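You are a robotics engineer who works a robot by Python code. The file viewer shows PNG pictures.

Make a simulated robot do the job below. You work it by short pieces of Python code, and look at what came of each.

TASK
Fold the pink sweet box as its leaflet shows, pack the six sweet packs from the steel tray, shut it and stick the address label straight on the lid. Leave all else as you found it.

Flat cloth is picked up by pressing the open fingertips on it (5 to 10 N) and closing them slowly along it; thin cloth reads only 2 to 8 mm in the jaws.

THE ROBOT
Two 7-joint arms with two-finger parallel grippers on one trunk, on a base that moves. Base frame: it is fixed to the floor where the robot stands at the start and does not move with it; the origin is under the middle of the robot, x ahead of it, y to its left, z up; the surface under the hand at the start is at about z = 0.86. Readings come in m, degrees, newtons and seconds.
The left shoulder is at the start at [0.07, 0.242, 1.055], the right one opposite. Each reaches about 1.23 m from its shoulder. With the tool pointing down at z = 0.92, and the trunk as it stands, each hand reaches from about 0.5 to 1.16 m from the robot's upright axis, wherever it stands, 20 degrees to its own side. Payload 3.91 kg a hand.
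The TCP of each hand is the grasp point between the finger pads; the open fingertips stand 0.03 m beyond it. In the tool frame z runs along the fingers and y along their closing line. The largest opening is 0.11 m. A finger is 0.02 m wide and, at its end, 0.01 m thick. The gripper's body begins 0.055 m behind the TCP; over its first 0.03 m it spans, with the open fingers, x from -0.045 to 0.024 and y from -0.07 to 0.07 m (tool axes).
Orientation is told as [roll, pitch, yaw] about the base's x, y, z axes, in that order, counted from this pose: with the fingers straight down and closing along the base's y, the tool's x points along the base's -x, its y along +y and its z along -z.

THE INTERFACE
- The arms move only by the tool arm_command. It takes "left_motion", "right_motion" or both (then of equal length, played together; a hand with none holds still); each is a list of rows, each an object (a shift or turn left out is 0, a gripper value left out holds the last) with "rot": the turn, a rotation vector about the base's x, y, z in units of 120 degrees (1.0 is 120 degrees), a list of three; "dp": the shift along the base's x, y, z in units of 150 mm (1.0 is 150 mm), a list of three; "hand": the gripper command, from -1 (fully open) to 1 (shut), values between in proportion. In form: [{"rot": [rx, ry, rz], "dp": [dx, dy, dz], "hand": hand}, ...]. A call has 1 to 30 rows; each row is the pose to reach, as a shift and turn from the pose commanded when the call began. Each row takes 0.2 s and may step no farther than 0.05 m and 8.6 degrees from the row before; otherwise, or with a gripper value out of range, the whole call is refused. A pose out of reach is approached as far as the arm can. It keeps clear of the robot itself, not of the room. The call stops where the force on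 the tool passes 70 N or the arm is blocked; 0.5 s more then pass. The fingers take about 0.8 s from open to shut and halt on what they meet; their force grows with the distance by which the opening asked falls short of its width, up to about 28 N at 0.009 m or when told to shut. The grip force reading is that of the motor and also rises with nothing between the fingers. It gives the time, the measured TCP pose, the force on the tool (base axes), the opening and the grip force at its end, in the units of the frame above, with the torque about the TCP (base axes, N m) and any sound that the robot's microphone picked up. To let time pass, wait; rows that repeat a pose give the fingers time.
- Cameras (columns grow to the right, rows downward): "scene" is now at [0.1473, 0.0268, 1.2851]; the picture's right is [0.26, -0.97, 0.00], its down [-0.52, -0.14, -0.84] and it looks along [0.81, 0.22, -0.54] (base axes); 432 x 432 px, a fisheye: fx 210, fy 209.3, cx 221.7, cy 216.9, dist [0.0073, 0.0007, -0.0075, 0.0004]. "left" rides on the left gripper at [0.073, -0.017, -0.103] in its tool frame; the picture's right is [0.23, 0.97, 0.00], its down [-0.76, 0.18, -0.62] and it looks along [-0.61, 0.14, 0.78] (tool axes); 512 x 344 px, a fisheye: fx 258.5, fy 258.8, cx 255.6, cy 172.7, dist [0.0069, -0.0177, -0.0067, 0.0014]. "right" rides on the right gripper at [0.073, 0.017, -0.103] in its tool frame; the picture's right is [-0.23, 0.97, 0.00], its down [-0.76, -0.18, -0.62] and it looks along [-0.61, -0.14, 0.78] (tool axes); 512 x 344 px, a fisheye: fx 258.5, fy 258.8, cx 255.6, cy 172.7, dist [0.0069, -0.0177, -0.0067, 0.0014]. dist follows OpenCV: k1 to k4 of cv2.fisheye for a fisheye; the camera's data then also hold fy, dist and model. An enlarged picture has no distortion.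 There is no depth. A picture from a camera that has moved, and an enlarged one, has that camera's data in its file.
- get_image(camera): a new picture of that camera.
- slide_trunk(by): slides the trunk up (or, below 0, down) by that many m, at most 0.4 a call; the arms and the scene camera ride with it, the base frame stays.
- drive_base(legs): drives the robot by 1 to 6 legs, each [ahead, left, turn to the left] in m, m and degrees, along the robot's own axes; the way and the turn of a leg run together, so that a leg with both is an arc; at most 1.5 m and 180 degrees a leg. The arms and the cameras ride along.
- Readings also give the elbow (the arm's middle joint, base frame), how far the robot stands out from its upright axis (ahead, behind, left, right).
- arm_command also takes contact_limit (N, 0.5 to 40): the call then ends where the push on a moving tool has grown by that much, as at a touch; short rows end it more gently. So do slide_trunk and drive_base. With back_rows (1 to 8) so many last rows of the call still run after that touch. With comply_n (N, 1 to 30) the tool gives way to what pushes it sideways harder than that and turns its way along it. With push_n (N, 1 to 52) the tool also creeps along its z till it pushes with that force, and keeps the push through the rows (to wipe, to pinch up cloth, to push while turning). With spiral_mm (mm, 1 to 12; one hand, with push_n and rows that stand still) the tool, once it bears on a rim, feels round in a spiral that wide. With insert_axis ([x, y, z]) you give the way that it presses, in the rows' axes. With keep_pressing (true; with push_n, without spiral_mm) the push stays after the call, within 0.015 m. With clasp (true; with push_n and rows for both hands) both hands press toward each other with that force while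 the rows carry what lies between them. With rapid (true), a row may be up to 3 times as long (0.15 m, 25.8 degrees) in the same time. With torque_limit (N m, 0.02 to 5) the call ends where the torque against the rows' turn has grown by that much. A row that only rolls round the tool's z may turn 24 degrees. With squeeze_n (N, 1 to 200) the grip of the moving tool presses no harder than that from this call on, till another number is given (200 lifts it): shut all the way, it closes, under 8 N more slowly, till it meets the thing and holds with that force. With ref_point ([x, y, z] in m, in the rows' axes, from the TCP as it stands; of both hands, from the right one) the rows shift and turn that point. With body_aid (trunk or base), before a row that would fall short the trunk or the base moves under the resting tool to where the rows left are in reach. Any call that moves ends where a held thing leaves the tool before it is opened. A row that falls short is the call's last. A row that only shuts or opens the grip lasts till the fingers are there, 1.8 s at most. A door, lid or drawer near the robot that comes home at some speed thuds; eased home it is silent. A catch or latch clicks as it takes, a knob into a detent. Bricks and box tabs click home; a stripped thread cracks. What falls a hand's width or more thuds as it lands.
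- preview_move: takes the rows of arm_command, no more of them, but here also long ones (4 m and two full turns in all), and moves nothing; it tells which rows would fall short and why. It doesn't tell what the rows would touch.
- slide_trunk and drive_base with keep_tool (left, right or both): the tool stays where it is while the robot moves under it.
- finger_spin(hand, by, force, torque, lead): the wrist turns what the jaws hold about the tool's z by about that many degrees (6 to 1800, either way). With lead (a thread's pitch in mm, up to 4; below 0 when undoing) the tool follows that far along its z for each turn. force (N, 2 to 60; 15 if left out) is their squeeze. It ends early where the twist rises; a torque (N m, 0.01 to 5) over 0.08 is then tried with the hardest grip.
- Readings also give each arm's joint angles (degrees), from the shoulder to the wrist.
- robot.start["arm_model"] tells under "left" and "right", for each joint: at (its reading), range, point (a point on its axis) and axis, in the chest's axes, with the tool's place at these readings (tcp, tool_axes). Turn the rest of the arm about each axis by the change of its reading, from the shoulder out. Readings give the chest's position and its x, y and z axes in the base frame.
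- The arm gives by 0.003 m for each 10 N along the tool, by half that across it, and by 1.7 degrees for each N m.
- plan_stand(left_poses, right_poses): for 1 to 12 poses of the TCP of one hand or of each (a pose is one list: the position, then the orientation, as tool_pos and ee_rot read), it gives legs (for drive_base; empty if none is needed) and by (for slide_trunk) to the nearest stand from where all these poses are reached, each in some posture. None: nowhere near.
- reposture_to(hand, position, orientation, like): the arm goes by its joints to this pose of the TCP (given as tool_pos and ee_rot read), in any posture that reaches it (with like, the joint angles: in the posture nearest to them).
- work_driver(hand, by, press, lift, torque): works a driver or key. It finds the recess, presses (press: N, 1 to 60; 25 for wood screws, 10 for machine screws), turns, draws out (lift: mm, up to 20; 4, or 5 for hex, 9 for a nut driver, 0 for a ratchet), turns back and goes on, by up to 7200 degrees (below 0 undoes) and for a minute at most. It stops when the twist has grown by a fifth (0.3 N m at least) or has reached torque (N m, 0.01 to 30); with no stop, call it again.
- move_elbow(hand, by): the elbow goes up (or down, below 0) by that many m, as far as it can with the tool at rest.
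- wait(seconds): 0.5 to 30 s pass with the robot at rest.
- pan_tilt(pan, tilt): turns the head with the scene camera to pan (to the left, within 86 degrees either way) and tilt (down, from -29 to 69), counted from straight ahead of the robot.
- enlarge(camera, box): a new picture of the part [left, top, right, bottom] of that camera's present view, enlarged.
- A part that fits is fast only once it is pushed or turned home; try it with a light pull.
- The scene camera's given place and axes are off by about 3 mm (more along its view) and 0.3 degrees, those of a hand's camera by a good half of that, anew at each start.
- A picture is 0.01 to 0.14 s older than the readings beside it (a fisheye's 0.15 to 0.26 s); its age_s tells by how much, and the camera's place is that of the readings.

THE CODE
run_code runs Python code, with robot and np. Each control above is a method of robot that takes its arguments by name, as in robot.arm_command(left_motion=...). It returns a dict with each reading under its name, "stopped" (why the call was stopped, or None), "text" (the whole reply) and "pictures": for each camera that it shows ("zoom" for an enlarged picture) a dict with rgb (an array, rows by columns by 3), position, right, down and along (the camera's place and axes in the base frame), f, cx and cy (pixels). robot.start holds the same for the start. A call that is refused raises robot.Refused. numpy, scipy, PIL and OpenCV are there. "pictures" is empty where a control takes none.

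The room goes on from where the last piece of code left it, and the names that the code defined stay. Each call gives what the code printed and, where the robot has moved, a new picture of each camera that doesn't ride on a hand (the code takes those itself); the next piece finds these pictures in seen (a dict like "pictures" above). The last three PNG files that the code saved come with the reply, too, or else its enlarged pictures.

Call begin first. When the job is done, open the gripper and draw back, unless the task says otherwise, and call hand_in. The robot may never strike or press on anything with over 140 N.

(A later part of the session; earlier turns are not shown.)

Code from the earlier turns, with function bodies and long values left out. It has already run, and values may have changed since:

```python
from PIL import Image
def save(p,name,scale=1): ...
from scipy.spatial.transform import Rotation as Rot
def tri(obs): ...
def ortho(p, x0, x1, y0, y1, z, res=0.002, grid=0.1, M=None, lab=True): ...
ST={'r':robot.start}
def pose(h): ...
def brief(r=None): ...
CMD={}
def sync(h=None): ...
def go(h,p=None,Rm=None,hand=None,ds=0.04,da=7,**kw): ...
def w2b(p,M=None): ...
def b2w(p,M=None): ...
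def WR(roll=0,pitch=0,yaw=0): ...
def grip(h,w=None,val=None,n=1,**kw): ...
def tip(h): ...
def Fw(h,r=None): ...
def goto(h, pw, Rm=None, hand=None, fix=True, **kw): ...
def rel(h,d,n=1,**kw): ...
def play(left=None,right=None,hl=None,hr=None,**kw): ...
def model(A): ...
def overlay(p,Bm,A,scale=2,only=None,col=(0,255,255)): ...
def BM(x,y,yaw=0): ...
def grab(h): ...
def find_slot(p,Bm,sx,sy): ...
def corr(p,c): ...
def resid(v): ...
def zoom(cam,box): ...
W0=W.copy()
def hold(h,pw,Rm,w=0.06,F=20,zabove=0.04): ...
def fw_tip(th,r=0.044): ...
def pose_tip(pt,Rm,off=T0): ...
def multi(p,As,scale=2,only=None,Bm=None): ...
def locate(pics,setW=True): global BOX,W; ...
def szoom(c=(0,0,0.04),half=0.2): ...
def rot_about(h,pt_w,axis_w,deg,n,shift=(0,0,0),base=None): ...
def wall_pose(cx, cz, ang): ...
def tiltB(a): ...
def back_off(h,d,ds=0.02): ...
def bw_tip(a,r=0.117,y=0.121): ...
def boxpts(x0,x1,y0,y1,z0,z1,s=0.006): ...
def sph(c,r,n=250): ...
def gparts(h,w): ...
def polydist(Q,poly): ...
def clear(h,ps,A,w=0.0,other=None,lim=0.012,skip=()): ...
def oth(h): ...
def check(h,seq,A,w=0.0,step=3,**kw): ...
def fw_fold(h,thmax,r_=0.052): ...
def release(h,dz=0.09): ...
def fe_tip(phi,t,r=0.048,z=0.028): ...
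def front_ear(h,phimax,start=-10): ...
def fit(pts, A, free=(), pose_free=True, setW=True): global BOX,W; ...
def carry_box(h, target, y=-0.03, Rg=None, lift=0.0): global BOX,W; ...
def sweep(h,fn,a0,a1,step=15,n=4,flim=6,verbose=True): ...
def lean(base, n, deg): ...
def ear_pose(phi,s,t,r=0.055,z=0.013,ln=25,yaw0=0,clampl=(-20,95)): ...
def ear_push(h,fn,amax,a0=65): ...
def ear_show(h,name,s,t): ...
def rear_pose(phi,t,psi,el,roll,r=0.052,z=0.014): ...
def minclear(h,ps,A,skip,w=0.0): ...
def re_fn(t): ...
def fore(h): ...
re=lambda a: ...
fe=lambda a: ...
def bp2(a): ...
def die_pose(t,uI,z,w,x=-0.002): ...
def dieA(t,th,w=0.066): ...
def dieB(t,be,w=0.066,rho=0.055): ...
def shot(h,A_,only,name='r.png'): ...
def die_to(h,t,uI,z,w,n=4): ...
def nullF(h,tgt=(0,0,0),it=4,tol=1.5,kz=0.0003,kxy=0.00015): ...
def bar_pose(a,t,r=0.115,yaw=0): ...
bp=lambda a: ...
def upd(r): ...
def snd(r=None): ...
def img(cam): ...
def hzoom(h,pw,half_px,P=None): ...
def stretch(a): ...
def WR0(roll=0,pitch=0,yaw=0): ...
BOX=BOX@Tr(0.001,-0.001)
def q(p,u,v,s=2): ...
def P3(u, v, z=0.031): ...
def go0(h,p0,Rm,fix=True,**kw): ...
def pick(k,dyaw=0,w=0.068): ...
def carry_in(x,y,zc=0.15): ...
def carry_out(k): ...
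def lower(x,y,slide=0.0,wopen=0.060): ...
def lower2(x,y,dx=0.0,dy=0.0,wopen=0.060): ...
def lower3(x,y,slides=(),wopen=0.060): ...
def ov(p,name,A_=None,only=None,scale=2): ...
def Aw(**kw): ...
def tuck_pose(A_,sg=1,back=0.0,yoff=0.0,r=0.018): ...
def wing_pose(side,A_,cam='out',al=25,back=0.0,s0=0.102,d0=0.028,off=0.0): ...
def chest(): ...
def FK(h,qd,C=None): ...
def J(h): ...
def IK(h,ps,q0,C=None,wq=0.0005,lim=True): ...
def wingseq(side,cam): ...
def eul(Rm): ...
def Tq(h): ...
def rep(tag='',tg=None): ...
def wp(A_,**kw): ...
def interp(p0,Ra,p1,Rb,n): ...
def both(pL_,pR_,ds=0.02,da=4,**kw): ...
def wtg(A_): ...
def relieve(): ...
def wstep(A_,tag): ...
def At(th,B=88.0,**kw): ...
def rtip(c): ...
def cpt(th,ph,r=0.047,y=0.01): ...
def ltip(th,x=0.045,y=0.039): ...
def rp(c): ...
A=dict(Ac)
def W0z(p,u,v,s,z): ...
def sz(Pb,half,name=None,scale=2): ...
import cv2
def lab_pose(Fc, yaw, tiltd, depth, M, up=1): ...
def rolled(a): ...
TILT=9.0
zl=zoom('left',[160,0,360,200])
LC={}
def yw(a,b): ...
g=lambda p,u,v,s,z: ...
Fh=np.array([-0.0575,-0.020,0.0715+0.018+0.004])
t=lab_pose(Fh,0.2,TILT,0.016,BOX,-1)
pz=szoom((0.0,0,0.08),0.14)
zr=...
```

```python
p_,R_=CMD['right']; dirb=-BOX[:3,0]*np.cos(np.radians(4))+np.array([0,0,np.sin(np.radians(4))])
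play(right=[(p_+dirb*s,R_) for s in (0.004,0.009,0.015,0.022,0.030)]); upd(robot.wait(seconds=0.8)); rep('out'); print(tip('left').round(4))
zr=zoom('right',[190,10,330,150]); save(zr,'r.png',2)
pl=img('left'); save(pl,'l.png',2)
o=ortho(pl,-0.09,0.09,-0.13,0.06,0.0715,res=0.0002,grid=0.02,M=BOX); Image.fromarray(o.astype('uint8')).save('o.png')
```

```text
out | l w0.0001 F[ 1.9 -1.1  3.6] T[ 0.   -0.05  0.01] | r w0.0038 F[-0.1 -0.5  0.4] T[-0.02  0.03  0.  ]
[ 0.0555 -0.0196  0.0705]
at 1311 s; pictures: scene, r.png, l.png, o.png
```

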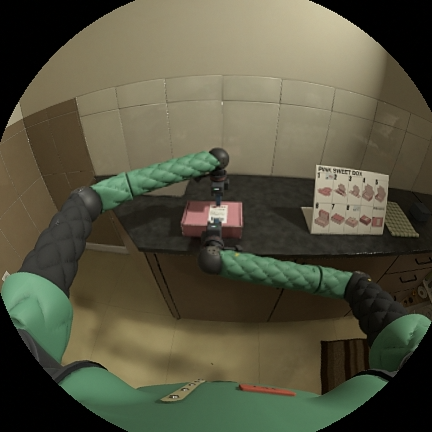

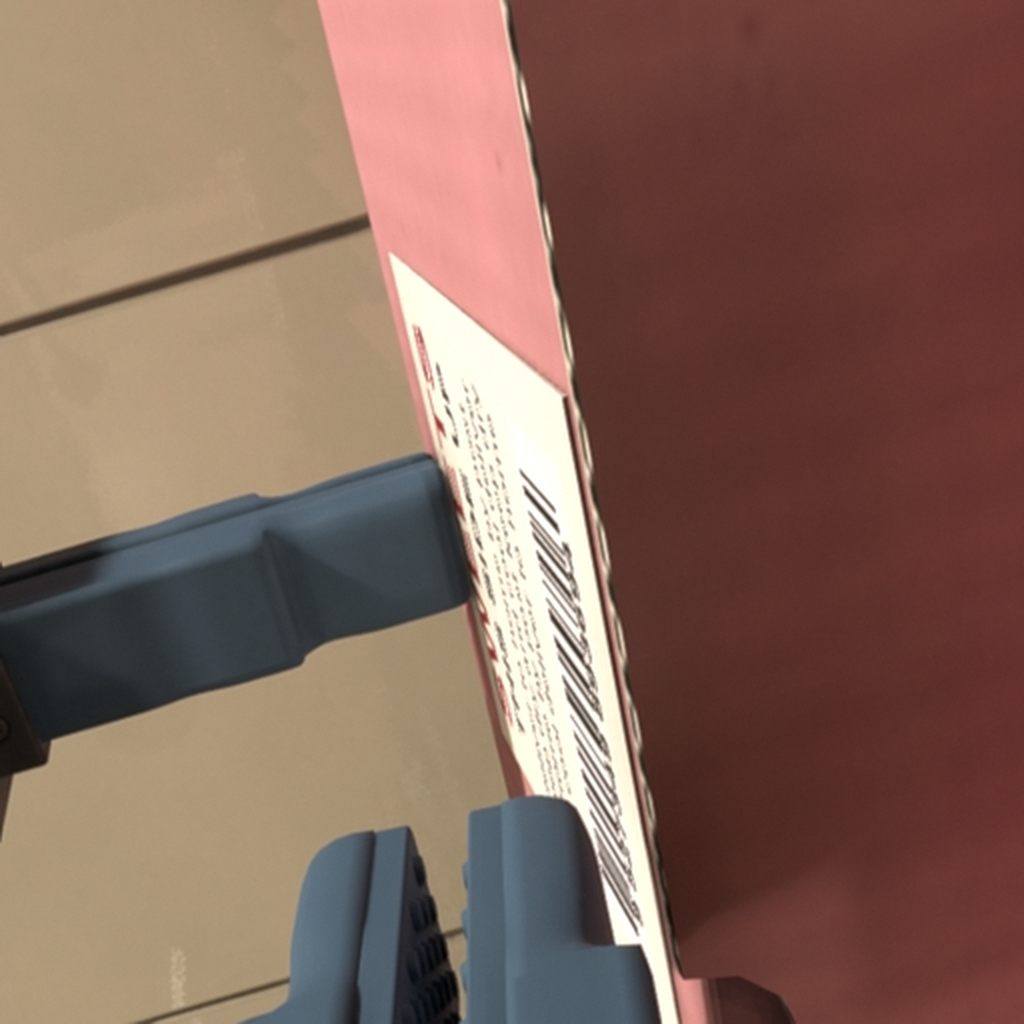

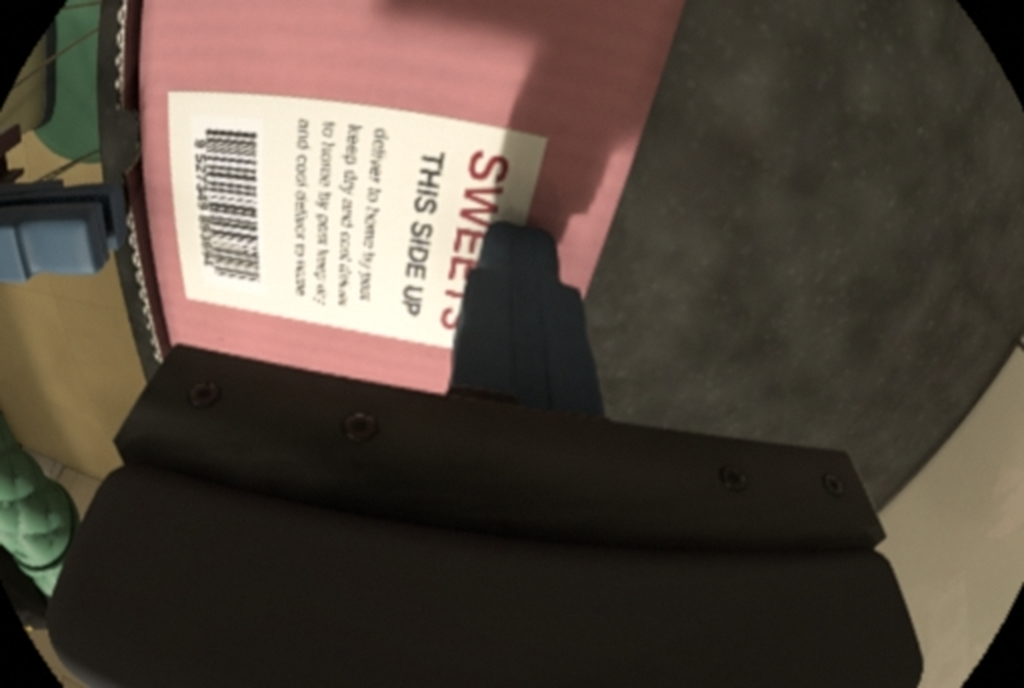

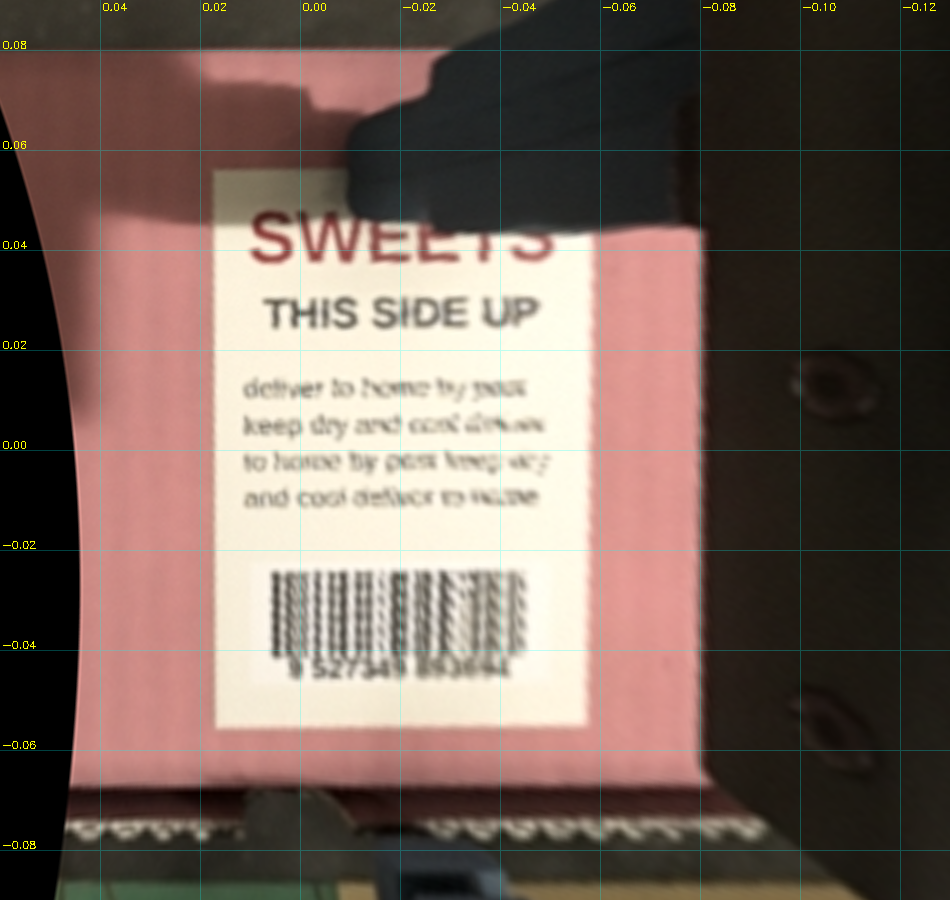

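```python
p_,R_=CMD['right']; go('right',p_+dirb*0.04+np.array([0,0,0.03]),R_)
go('right',*lab_pose([-0.12,-0.20,0.20],0,25,0.016,BOX,-1))
RL=WR(0,0,-90)
def press(x,y,F=10,n=7):
    sync('left'); p=b2w(CMD['left'][0])
    go('left',w2b([p[0],p[1],0.110]),RL)
    go('left',w2b([x,y,0.110]),RL)
    go('left',w2b([x,y,0.094]),RL,contact_limit=3); sync('left')
    play(left=[CMD['left']]*n,push_n=F)
    print((round(x,3),round(y,3)),tip('left').round(4),Fw('left').round(1),ST['r']['stopped'])
press(0.0,-0.020)
sync('left'); rel('left',[0,0,0.05],2)
upd(robot.wait(seconds=0.5))
pl=img('left'); o=ortho(pl,-0.09,0.09,-0.13,0.06,0.0705,res=0.0002,grid=0.02,M=BOX); Image.fromarray(o.astype('uint8')).save('o.png')
pz=szoom((0.0,0,0.06),0.14); save(pz,'z.png',2)
```

```text
STOP: stopped in row 1 (left hand): the force on the tool changed by as much as w
(0.0, -0.02) [-0.0029 -0.022   0.0697] [ 0.4  0.7 11.2] None
at 1321 s; pictures: scene, o.png, z.png
```

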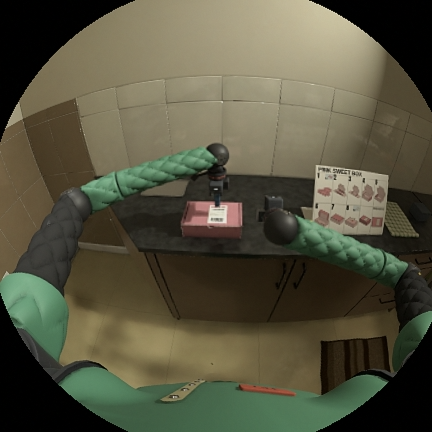

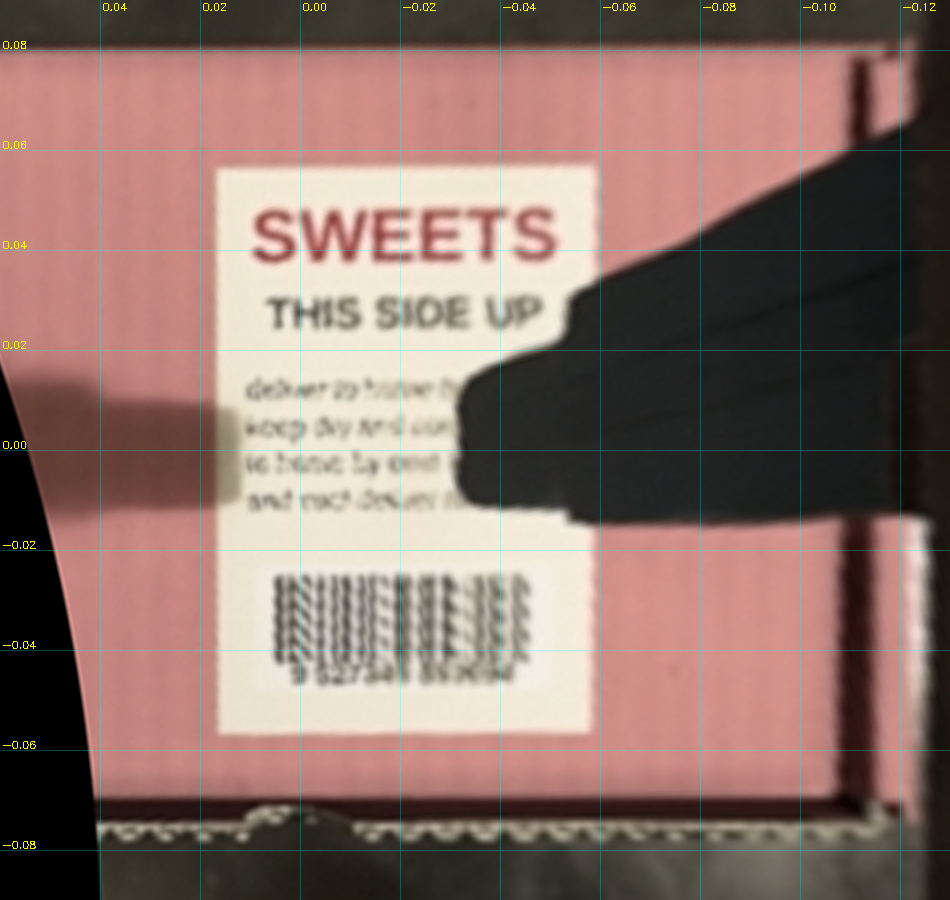

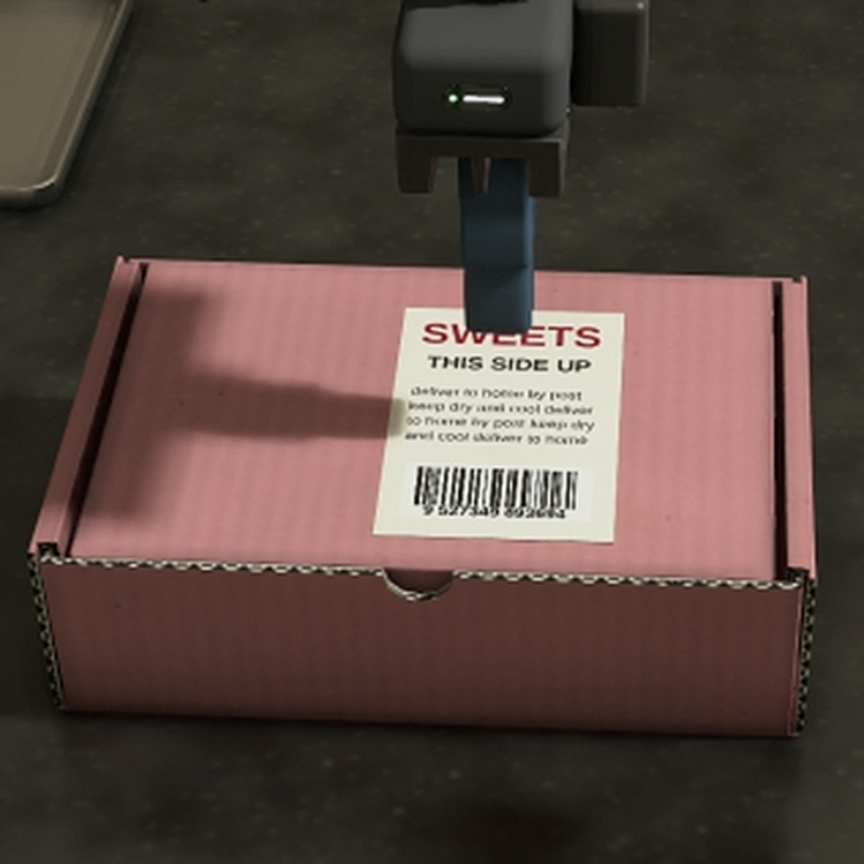

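```python
grid=[(x,y) for i,x in enumerate((0.045,0.0225,0.0,-0.0225,-0.045)) for y in ((0.005,-0.020,-0.046) if i%2==0 else (-0.046,-0.020,0.005))]
for (x,y) in grid:
    press(x,y,10,6)
sync('left'); rel('left',[0,0,0.05],2)
goto('left',[0.0,-0.02,0.25],RL,hand=-1)
upd(robot.wait(seconds=0.6))
pl=img('left'); o=ortho(pl,-0.10,0.10,-0.14,0.14,0.0705,res=0.00025,grid=0.02,M=BOX); Image.fromarray(o.astype('uint8')).save('o.png')
pz=szoom((0.0,0,0.06),0.14); save(pz,'z.png',3)
```

```text
STOP: stopped in row 1 (left hand): the force on the tool changed by as much as w
(0.045, 0.005) [0.0461 0.0031 0.0706] [-1.3 -0.   8.9] None
STOP: stopped in row 1 (left hand): the force on the tool changed by as much as w
(0.045, -0.02) [ 0.0449 -0.0182  0.0712] [-2.6  0.7 10.3] None
STOP: stopped in row 1 (left hand): the force on the tool changed by as much as w
(0.045, -0.046) [ 0.0445 -0.0474  0.0707] [-1.3  0.6 11.4] None
STOP: stopped in row 1 (left hand): the force on the tool changed by as much as w
(0.022, -0.046) [ 0.0215 -0.0441  0.07  ] [-1.6 -0.2  9.2] None
STOP: stopped in row 1 (left hand): the force on the tool changed by as much as w
(0.022, -0.02) [ 0.0234 -0.0198  0.0708] [-3.   0.6 10. ] None
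STOP: stopped in row 1 (left hand): the force on the tool changed by as much as w
(0.022, 0.005) [0.0219 0.0074 0.071 ] [-1.7 -0.3  9.8] None
STOP: stopped in row 1 (left hand): the force on the tool changed by as much as w
(0.0, 0.005) [0.0014 0.0044 0.0699] [-1.3 -0.9 10.3] None
STOP: stopped in row 1 (left hand): the force on the tool changed by as much as w
(0.0, -0.02) [-0.0019 -0.018   0.0696] [-3.   3.6  9.6] None
STOP: stopped in row 1 (left hand): the force on the tool changed by as much as w
(0.0, -0.046) [ 0.0016 -0.0472  0.0695] [-2.1  0.6  9.6] None
STOP: stopped in row 1 (left hand): the force on the tool changed by as much as w
(-0.022, -0.046) [-0.0234 -0.0456  0.0687] [-1.4  0.9 10.3] None
STOP: stopped in row 1 (left hand): the force on the tool changed by as much as w
(-0.022, -0.02) [-0.0224 -0.0196  0.069 ] [-2.7  2.5 10.4] None
STOP: stopped in row 1 (left hand): the force on the tool changed by as much as w
(-0.022, 0.005) [-0.0233  0.0035  0.0698] [-1.1  2.9 10.5] None
STOP: stopped in row 1 (left hand): the force on the tool changed by as much as w
(-0.045, 0.005) [-0.0434  0.0042  0.0681] [ 2.4  2.3 10.6] None
STOP: stopped in row 1 (left hand): the force on the tool changed by as much as w
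(-0.045, -0.02) [-0.0448 -0.0186  0.0691] [-1.6  2.7  8.2] None
STOP: stopped in row 1 (left hand): the force on the tool changed by as much as w
(-0.045, -0.046) [-0.0458 -0.0478  0.0682] [-3.   1.   9.1] None
at 1383 s; pictures: scene, o.png, z.png
```

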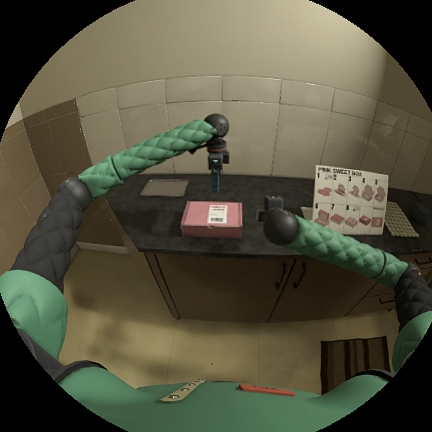

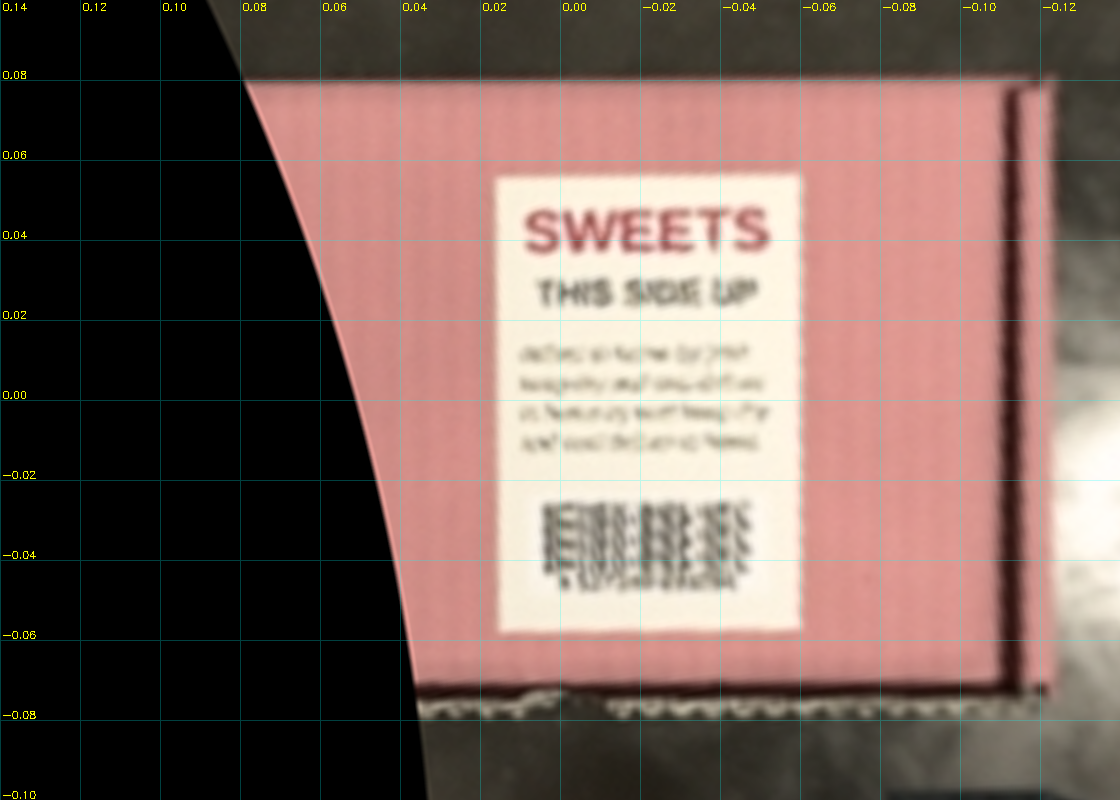

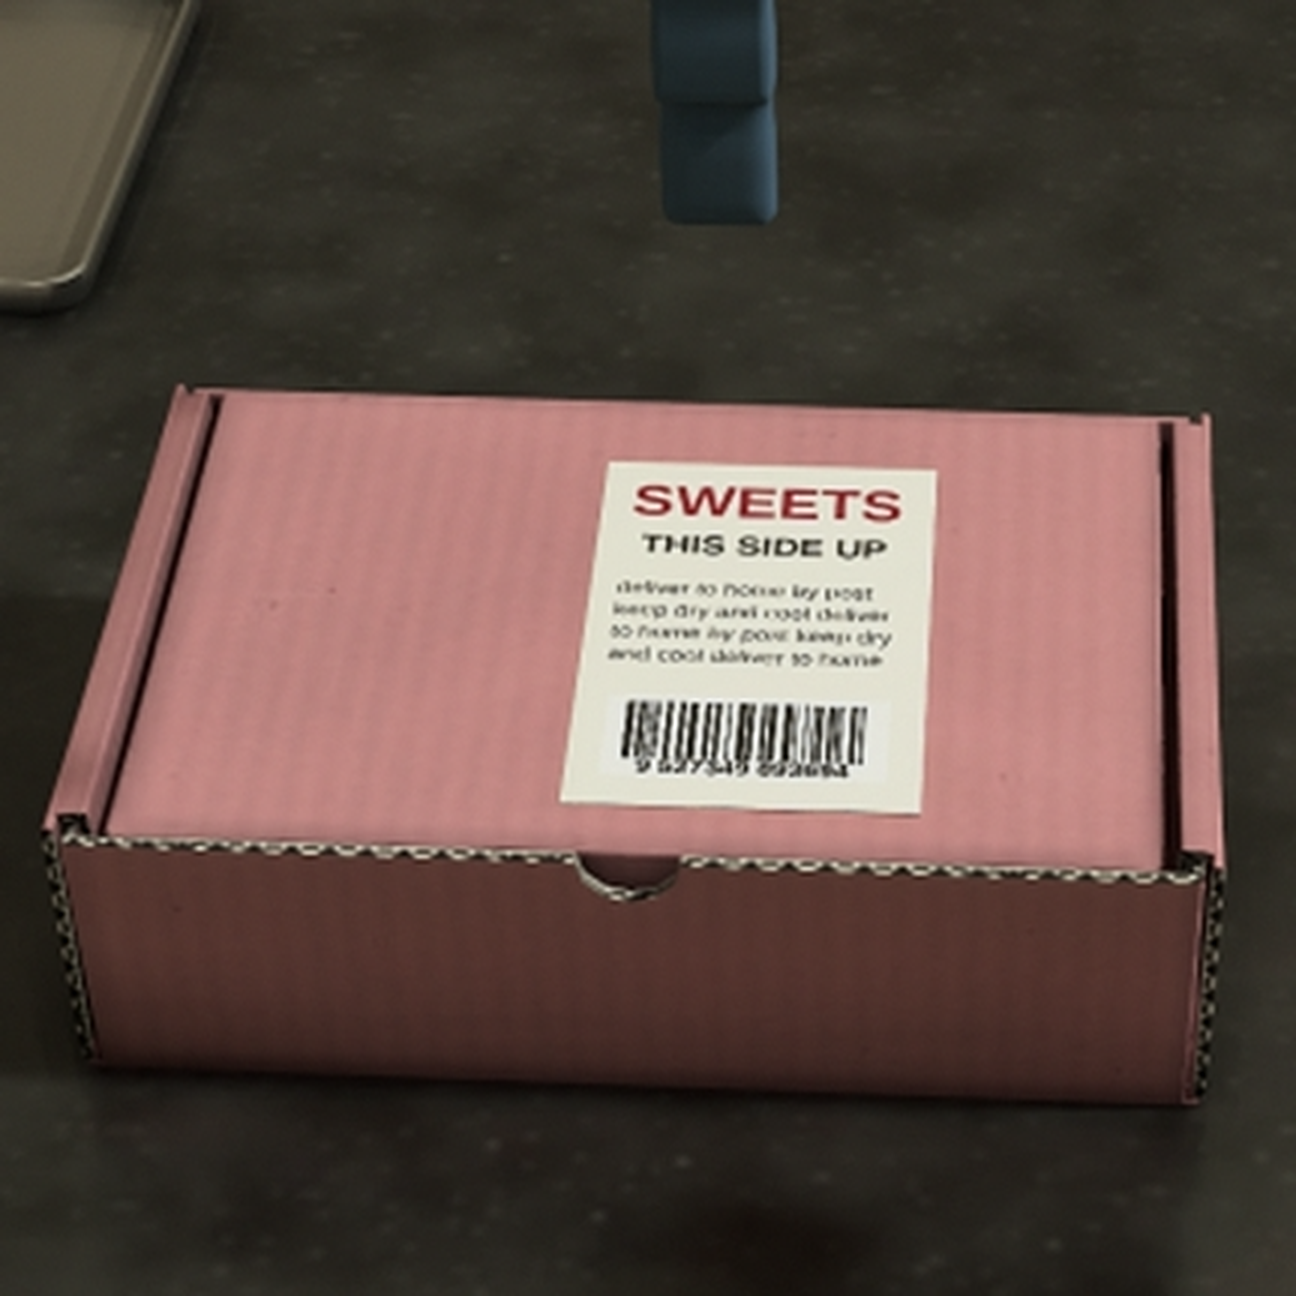

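```python
def labpos():
    p=szoom((0.0,0,0.06),0.14)
    o=ortho(p,-0.09,0.09,-0.135,0.135,0.0705,res=0.0002,grid=1.0,M=BOX,lab=False).astype(float)
    m=((o[...,1]>0.86*o[...,0])&(o[...,1]>150)).astype('uint8')
    m=cv2.morphologyEx(m,cv2.MORPH_OPEN,np.ones((5,5),'uint8'))
    cs,_=cv2.findContours(m,cv2.RETR_EXTERNAL,cv2.CHAIN_APPROX_NONE); c=max(cs,key=cv2.contourArea)
    (u,v),(a,b),an=cv2.minAreaRect(c)
    return round(0.09-v*0.0002,4),round(0.135-u*0.0002,4),round(a*0.0002,4),round(b*0.0002,4),round(an,2)
print('before',labpos())
grip('left',val=1,n=4)
go('left',w2b([0.0,-0.02,0.115]),RL)
press(-0.010,-0.020,5,4); sync('left')
p_,R_=CMD['left']
play(left=[(p_+BOX[:3,0]*s,R_) for s in np.linspace(0.002,0.016,8)],push_n=5); rep('rub'); print(tip('left').round(4))
sync('left'); rel('left',[0,0,0.04],2); goto('left',[0.0,-0.02,0.25],RL)
upd(robot.wait(seconds=0.6))
print('after',labpos())
pz=szoom((0.0,0,0.06),0.14); save(pz,'z.png',2)
```

```text
before (-0.0017, -0.0213, 0.1182, 0.0761, 89.39)
STOP: stopped in row 1 (left hand): the force on the tool changed by as much as w
(-0.01, -0.02) [-0.011  -0.0203  0.069 ] [-0.7  2.6  6. ] None
rub | l w0.0001 F[-5.5  0.1  5.1] T[ 0.    0.08 -0.01] | r w0.0038 F[ 0.6  0.  -1.1] T[ 0.03 -0.03  0.  ]
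[ 0.0023 -0.0222  0.0699]
after (0.0026, -0.0212, 0.1181, 0.0761, 89.39)
at 1394 s; pictures: scene, z.png
```

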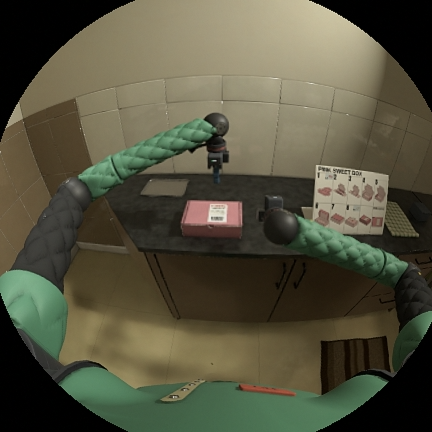

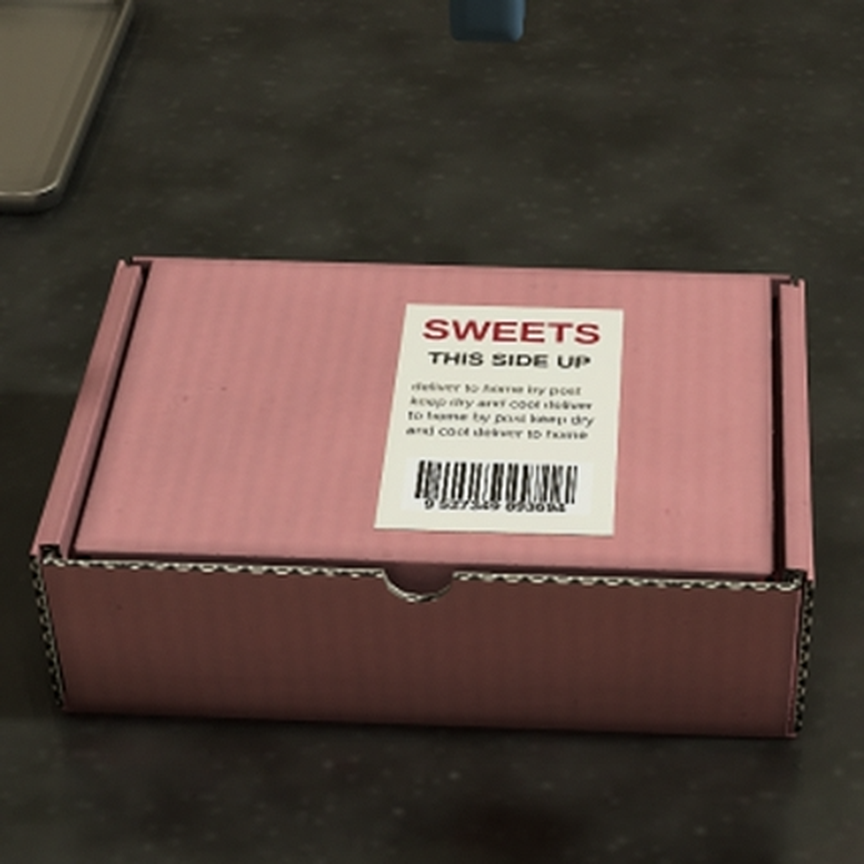

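```python
grip('left',val=-1,n=4); upd(robot.wait(seconds=0.6))
zl=zoom('left',[160,0,360,200]); save(zl,'l.png',2)
pl=img('left'); o=ortho(pl,-0.10,0.10,-0.14,0.14,0.0705,res=0.00025,grid=0.02,M=BOX); Image.fromarray(o.astype('uint8')).save('o.png')
save(img('right'),'r.png',2)
print(ST['r']['text'][-600:])
```

```text
409, 0.7318, 1.0633]
right_ee_rot: [-65.0, -0.2, 97.7]
right_contact_force: [0.0, -0.3, -0.9]
right_mean force: [0.29, -0.05, 0.01]
right_ft_torque: [-0.03, 0.01, 0.02]
right_width: 0.0038
right_grip_force: 0.0
right_joint angles: [51.2, 43.0, -64.1, 134.6, 3.8, -89.7, -18.6]
right_elbow: [0.2212, 0.2292, 1.0182]
trunk travel left (down, up): [-0.712, 0.228]
robot x, y, heading: [-0.2591, 0.7581, 7.5]
stands out: [0.894, 0.27, 0.57, 0.68]
chest position: [-0.2479, 0.7548, 1.2659]
chest axes: [[0.991, 0.1336, -0.0099], [-0.1336, 0.991, 0.0007], [0.0099, 0.0006, 1.0]]
head pan, tilt: [3.0, 40.1]
at 1397 s; pictures: scene, l.png, o.png, r.png
```

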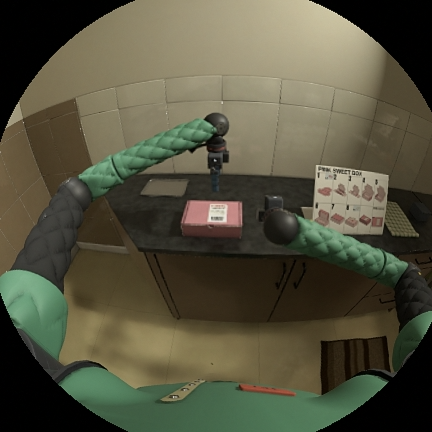

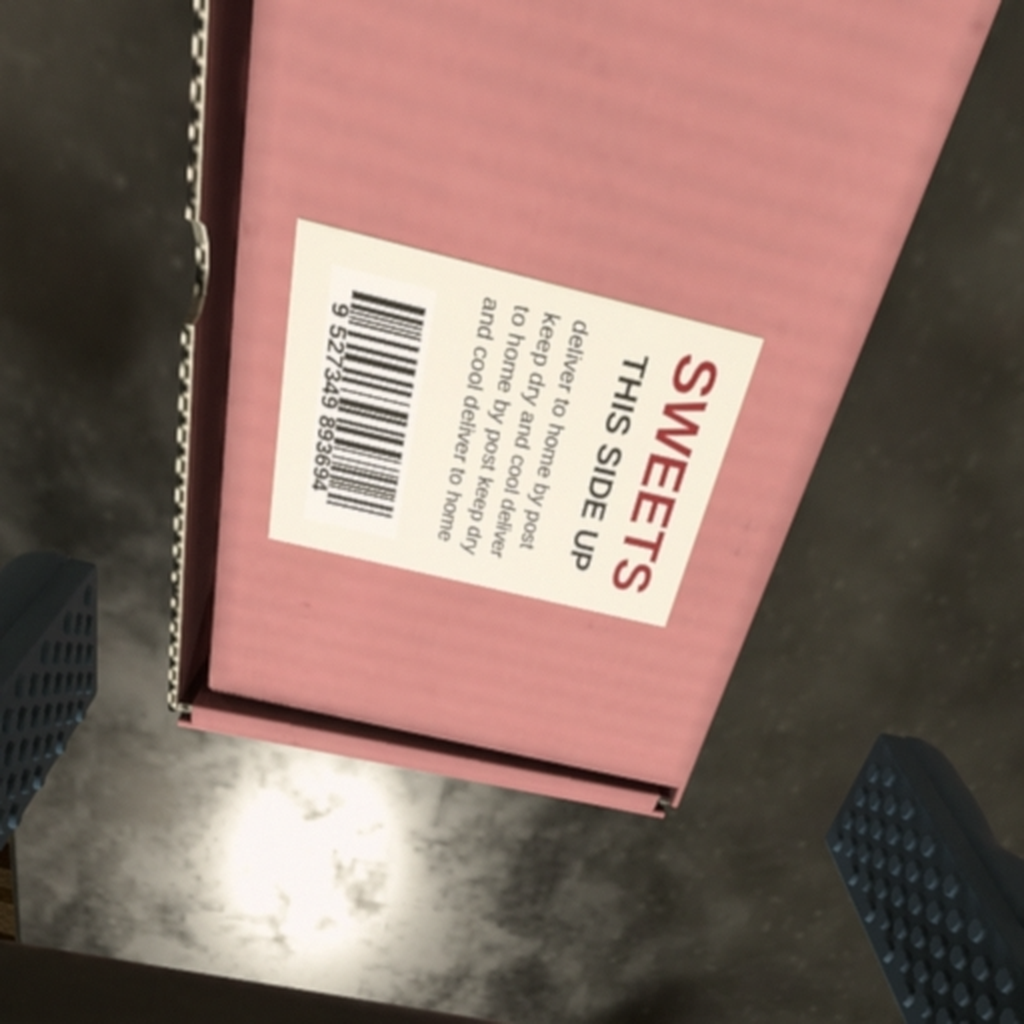

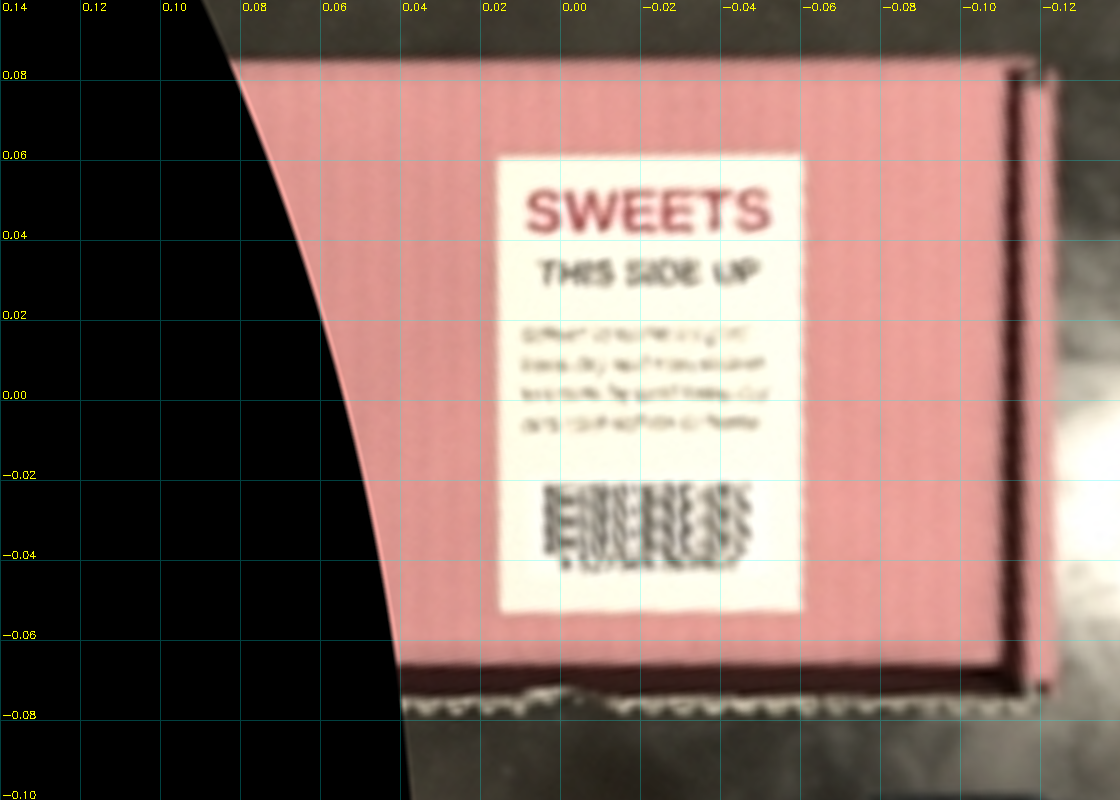

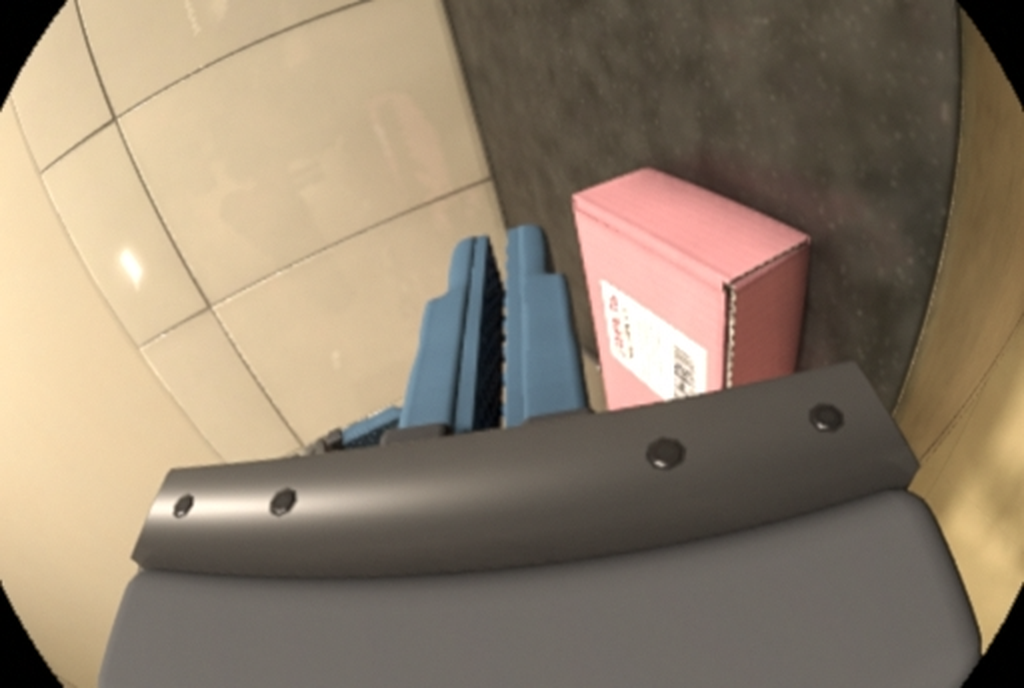

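```python
grip('left',val=1,n=4)
go('left',w2b([0.0,-0.02,0.115]),RL)
press(0.004,-0.010,5,4); sync('left')
p_,R_=CMD['left']
play(left=[(p_-BOX[:3,0]*s,R_) for s in np.linspace(0.002,0.011,6)],push_n=5); rep('rub'); print(tip('left').round(4))
sync('left'); rel('left',[0,0,0.04],2); goto('left',[0.0,-0.02,0.25],RL,hand=-1)
upd(robot.wait(seconds=1.0))
print('after',labpos())
pl=img('left'); o=ortho(pl,-0.10,0.10,-0.14,0.14,0.0705,res=0.00025,grid=0.02,M=BOX); Image.fromarray(o.astype('uint8')).save('o.png')
pz=szoom((0.0,0,0.06),0.14); save(pz,'z.png',2)
```

```text
STOP: stopped in row 1 (left hand): the force on the tool changed by as much as w
(0.004, -0.01) [ 0.0032 -0.01    0.0701] [-1.5 -0.   6.5] None
rub | l w0.0000 F[ 4.8 -0.3  6.1] T[ 0.02 -0.15  0.01] | r w0.0038 F[ 0.6 -0.4 -0.1] T[-0.02 -0.01  0.  ]
[-0.0044 -0.009   0.0709]
after (-0.0026, -0.0213, 0.1182, 0.076, 89.24)
at 1408 s; pictures: scene, o.png, z.png
```

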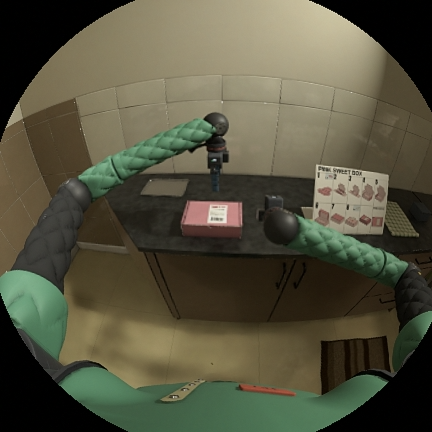

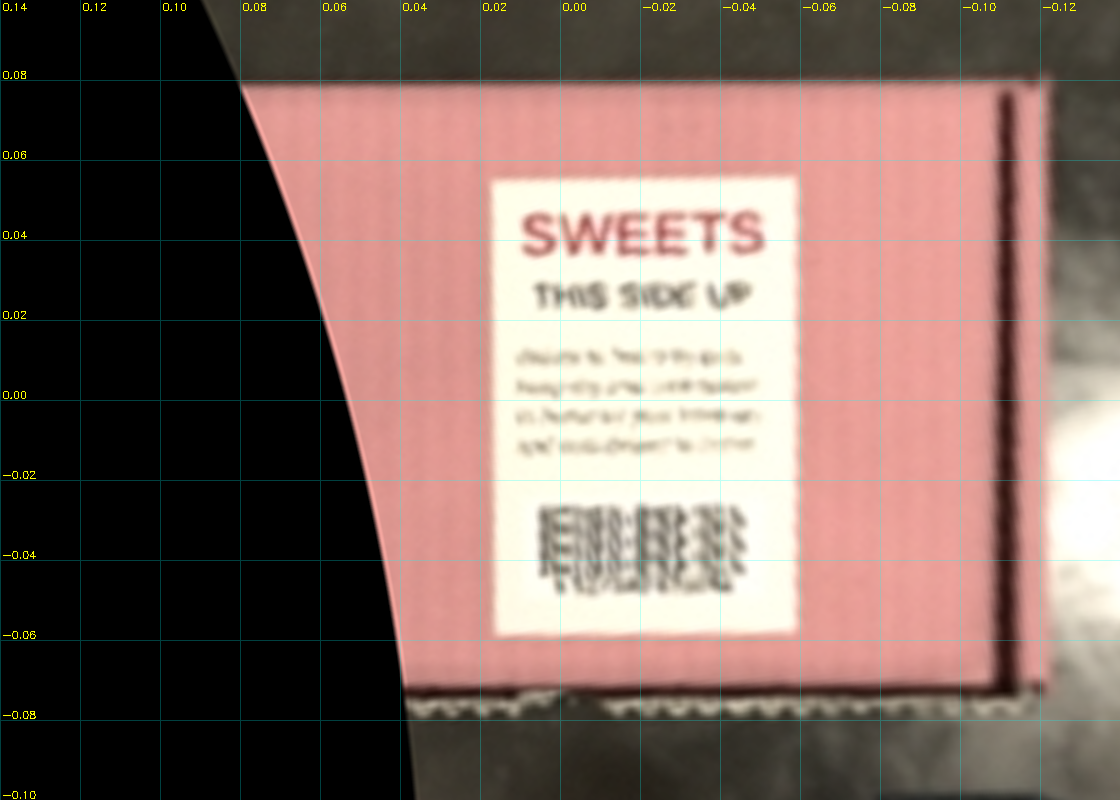

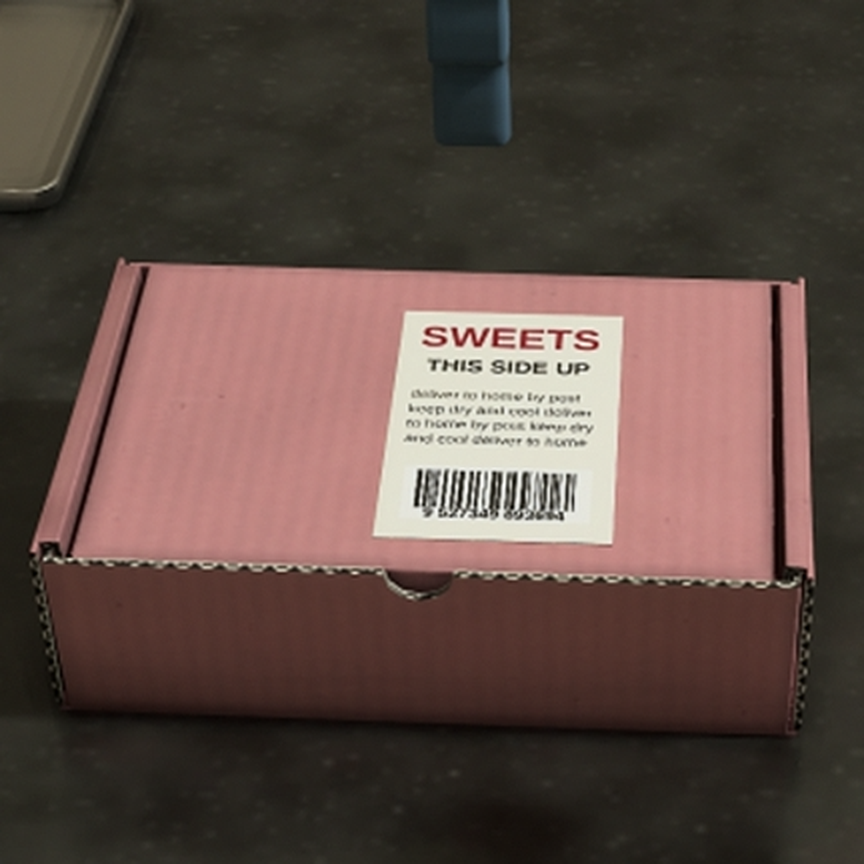

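```python
go('left',w2b([-0.16,0.22,0.32]),WR(0,0,-20),hand=-1)
go('right',*lab_pose([-0.14,-0.24,0.36],0,50,0.016,BOX,-1),hand=-1)
upd(robot.wait(seconds=30)); brief()
print('after 30 s',labpos())
pz=szoom((0.0,0,0.06),0.14); ov(pz,'z.png',A,only=('lid','F','R2','L2'),scale=2)
upd(robot.pan_tilt(pan=-15,tilt=38)); upd(robot.wait(seconds=0.5))
ps=img('scene'); s0=robot.start['pictures']['scene']
o1=ortho(ps,-0.2,0.46,-1.45,0.55,0.0,res=0.0015,grid=0.1,M=W0); o0=ortho(s0,-0.2,0.46,-1.45,0.55,0.0,res=0.0015,grid=0.1,M=W0)
Image.fromarray(np.clip(np.vstack([o0,o1]).astype(float)*1.5,0,255).astype('uint8')).save('o.png')
save(ps,'s.png',2)
```

```text
L pos [0.3558 1.1452 1.1804] rot [ -0.1   0.  -12.5] F [0.1 0.2 0. ] w 0.1103 g 0.0 J [  82   60  -68  119   93 -105   38] elb [0.02 1.49 1.24]
R pos [0.4296 0.6893 1.2267] rot [-40.3   0.1  97.9] F [-0.6 -0.2 -0.4] w 0.1094 g 0.1 J [  69   44  -52  132   52 -107  -22] elb [0.27 0.23 1.15]
base [-0.2591, 0.7581, 7.5] chest [-0.25   0.757  1.274] stopped None clock 1443.6
after 30 s (-0.0026, -0.0214, 0.1183, 0.0761, 89.16)
at 1445 s; pictures: scene, z.png, o.png, s.png
```

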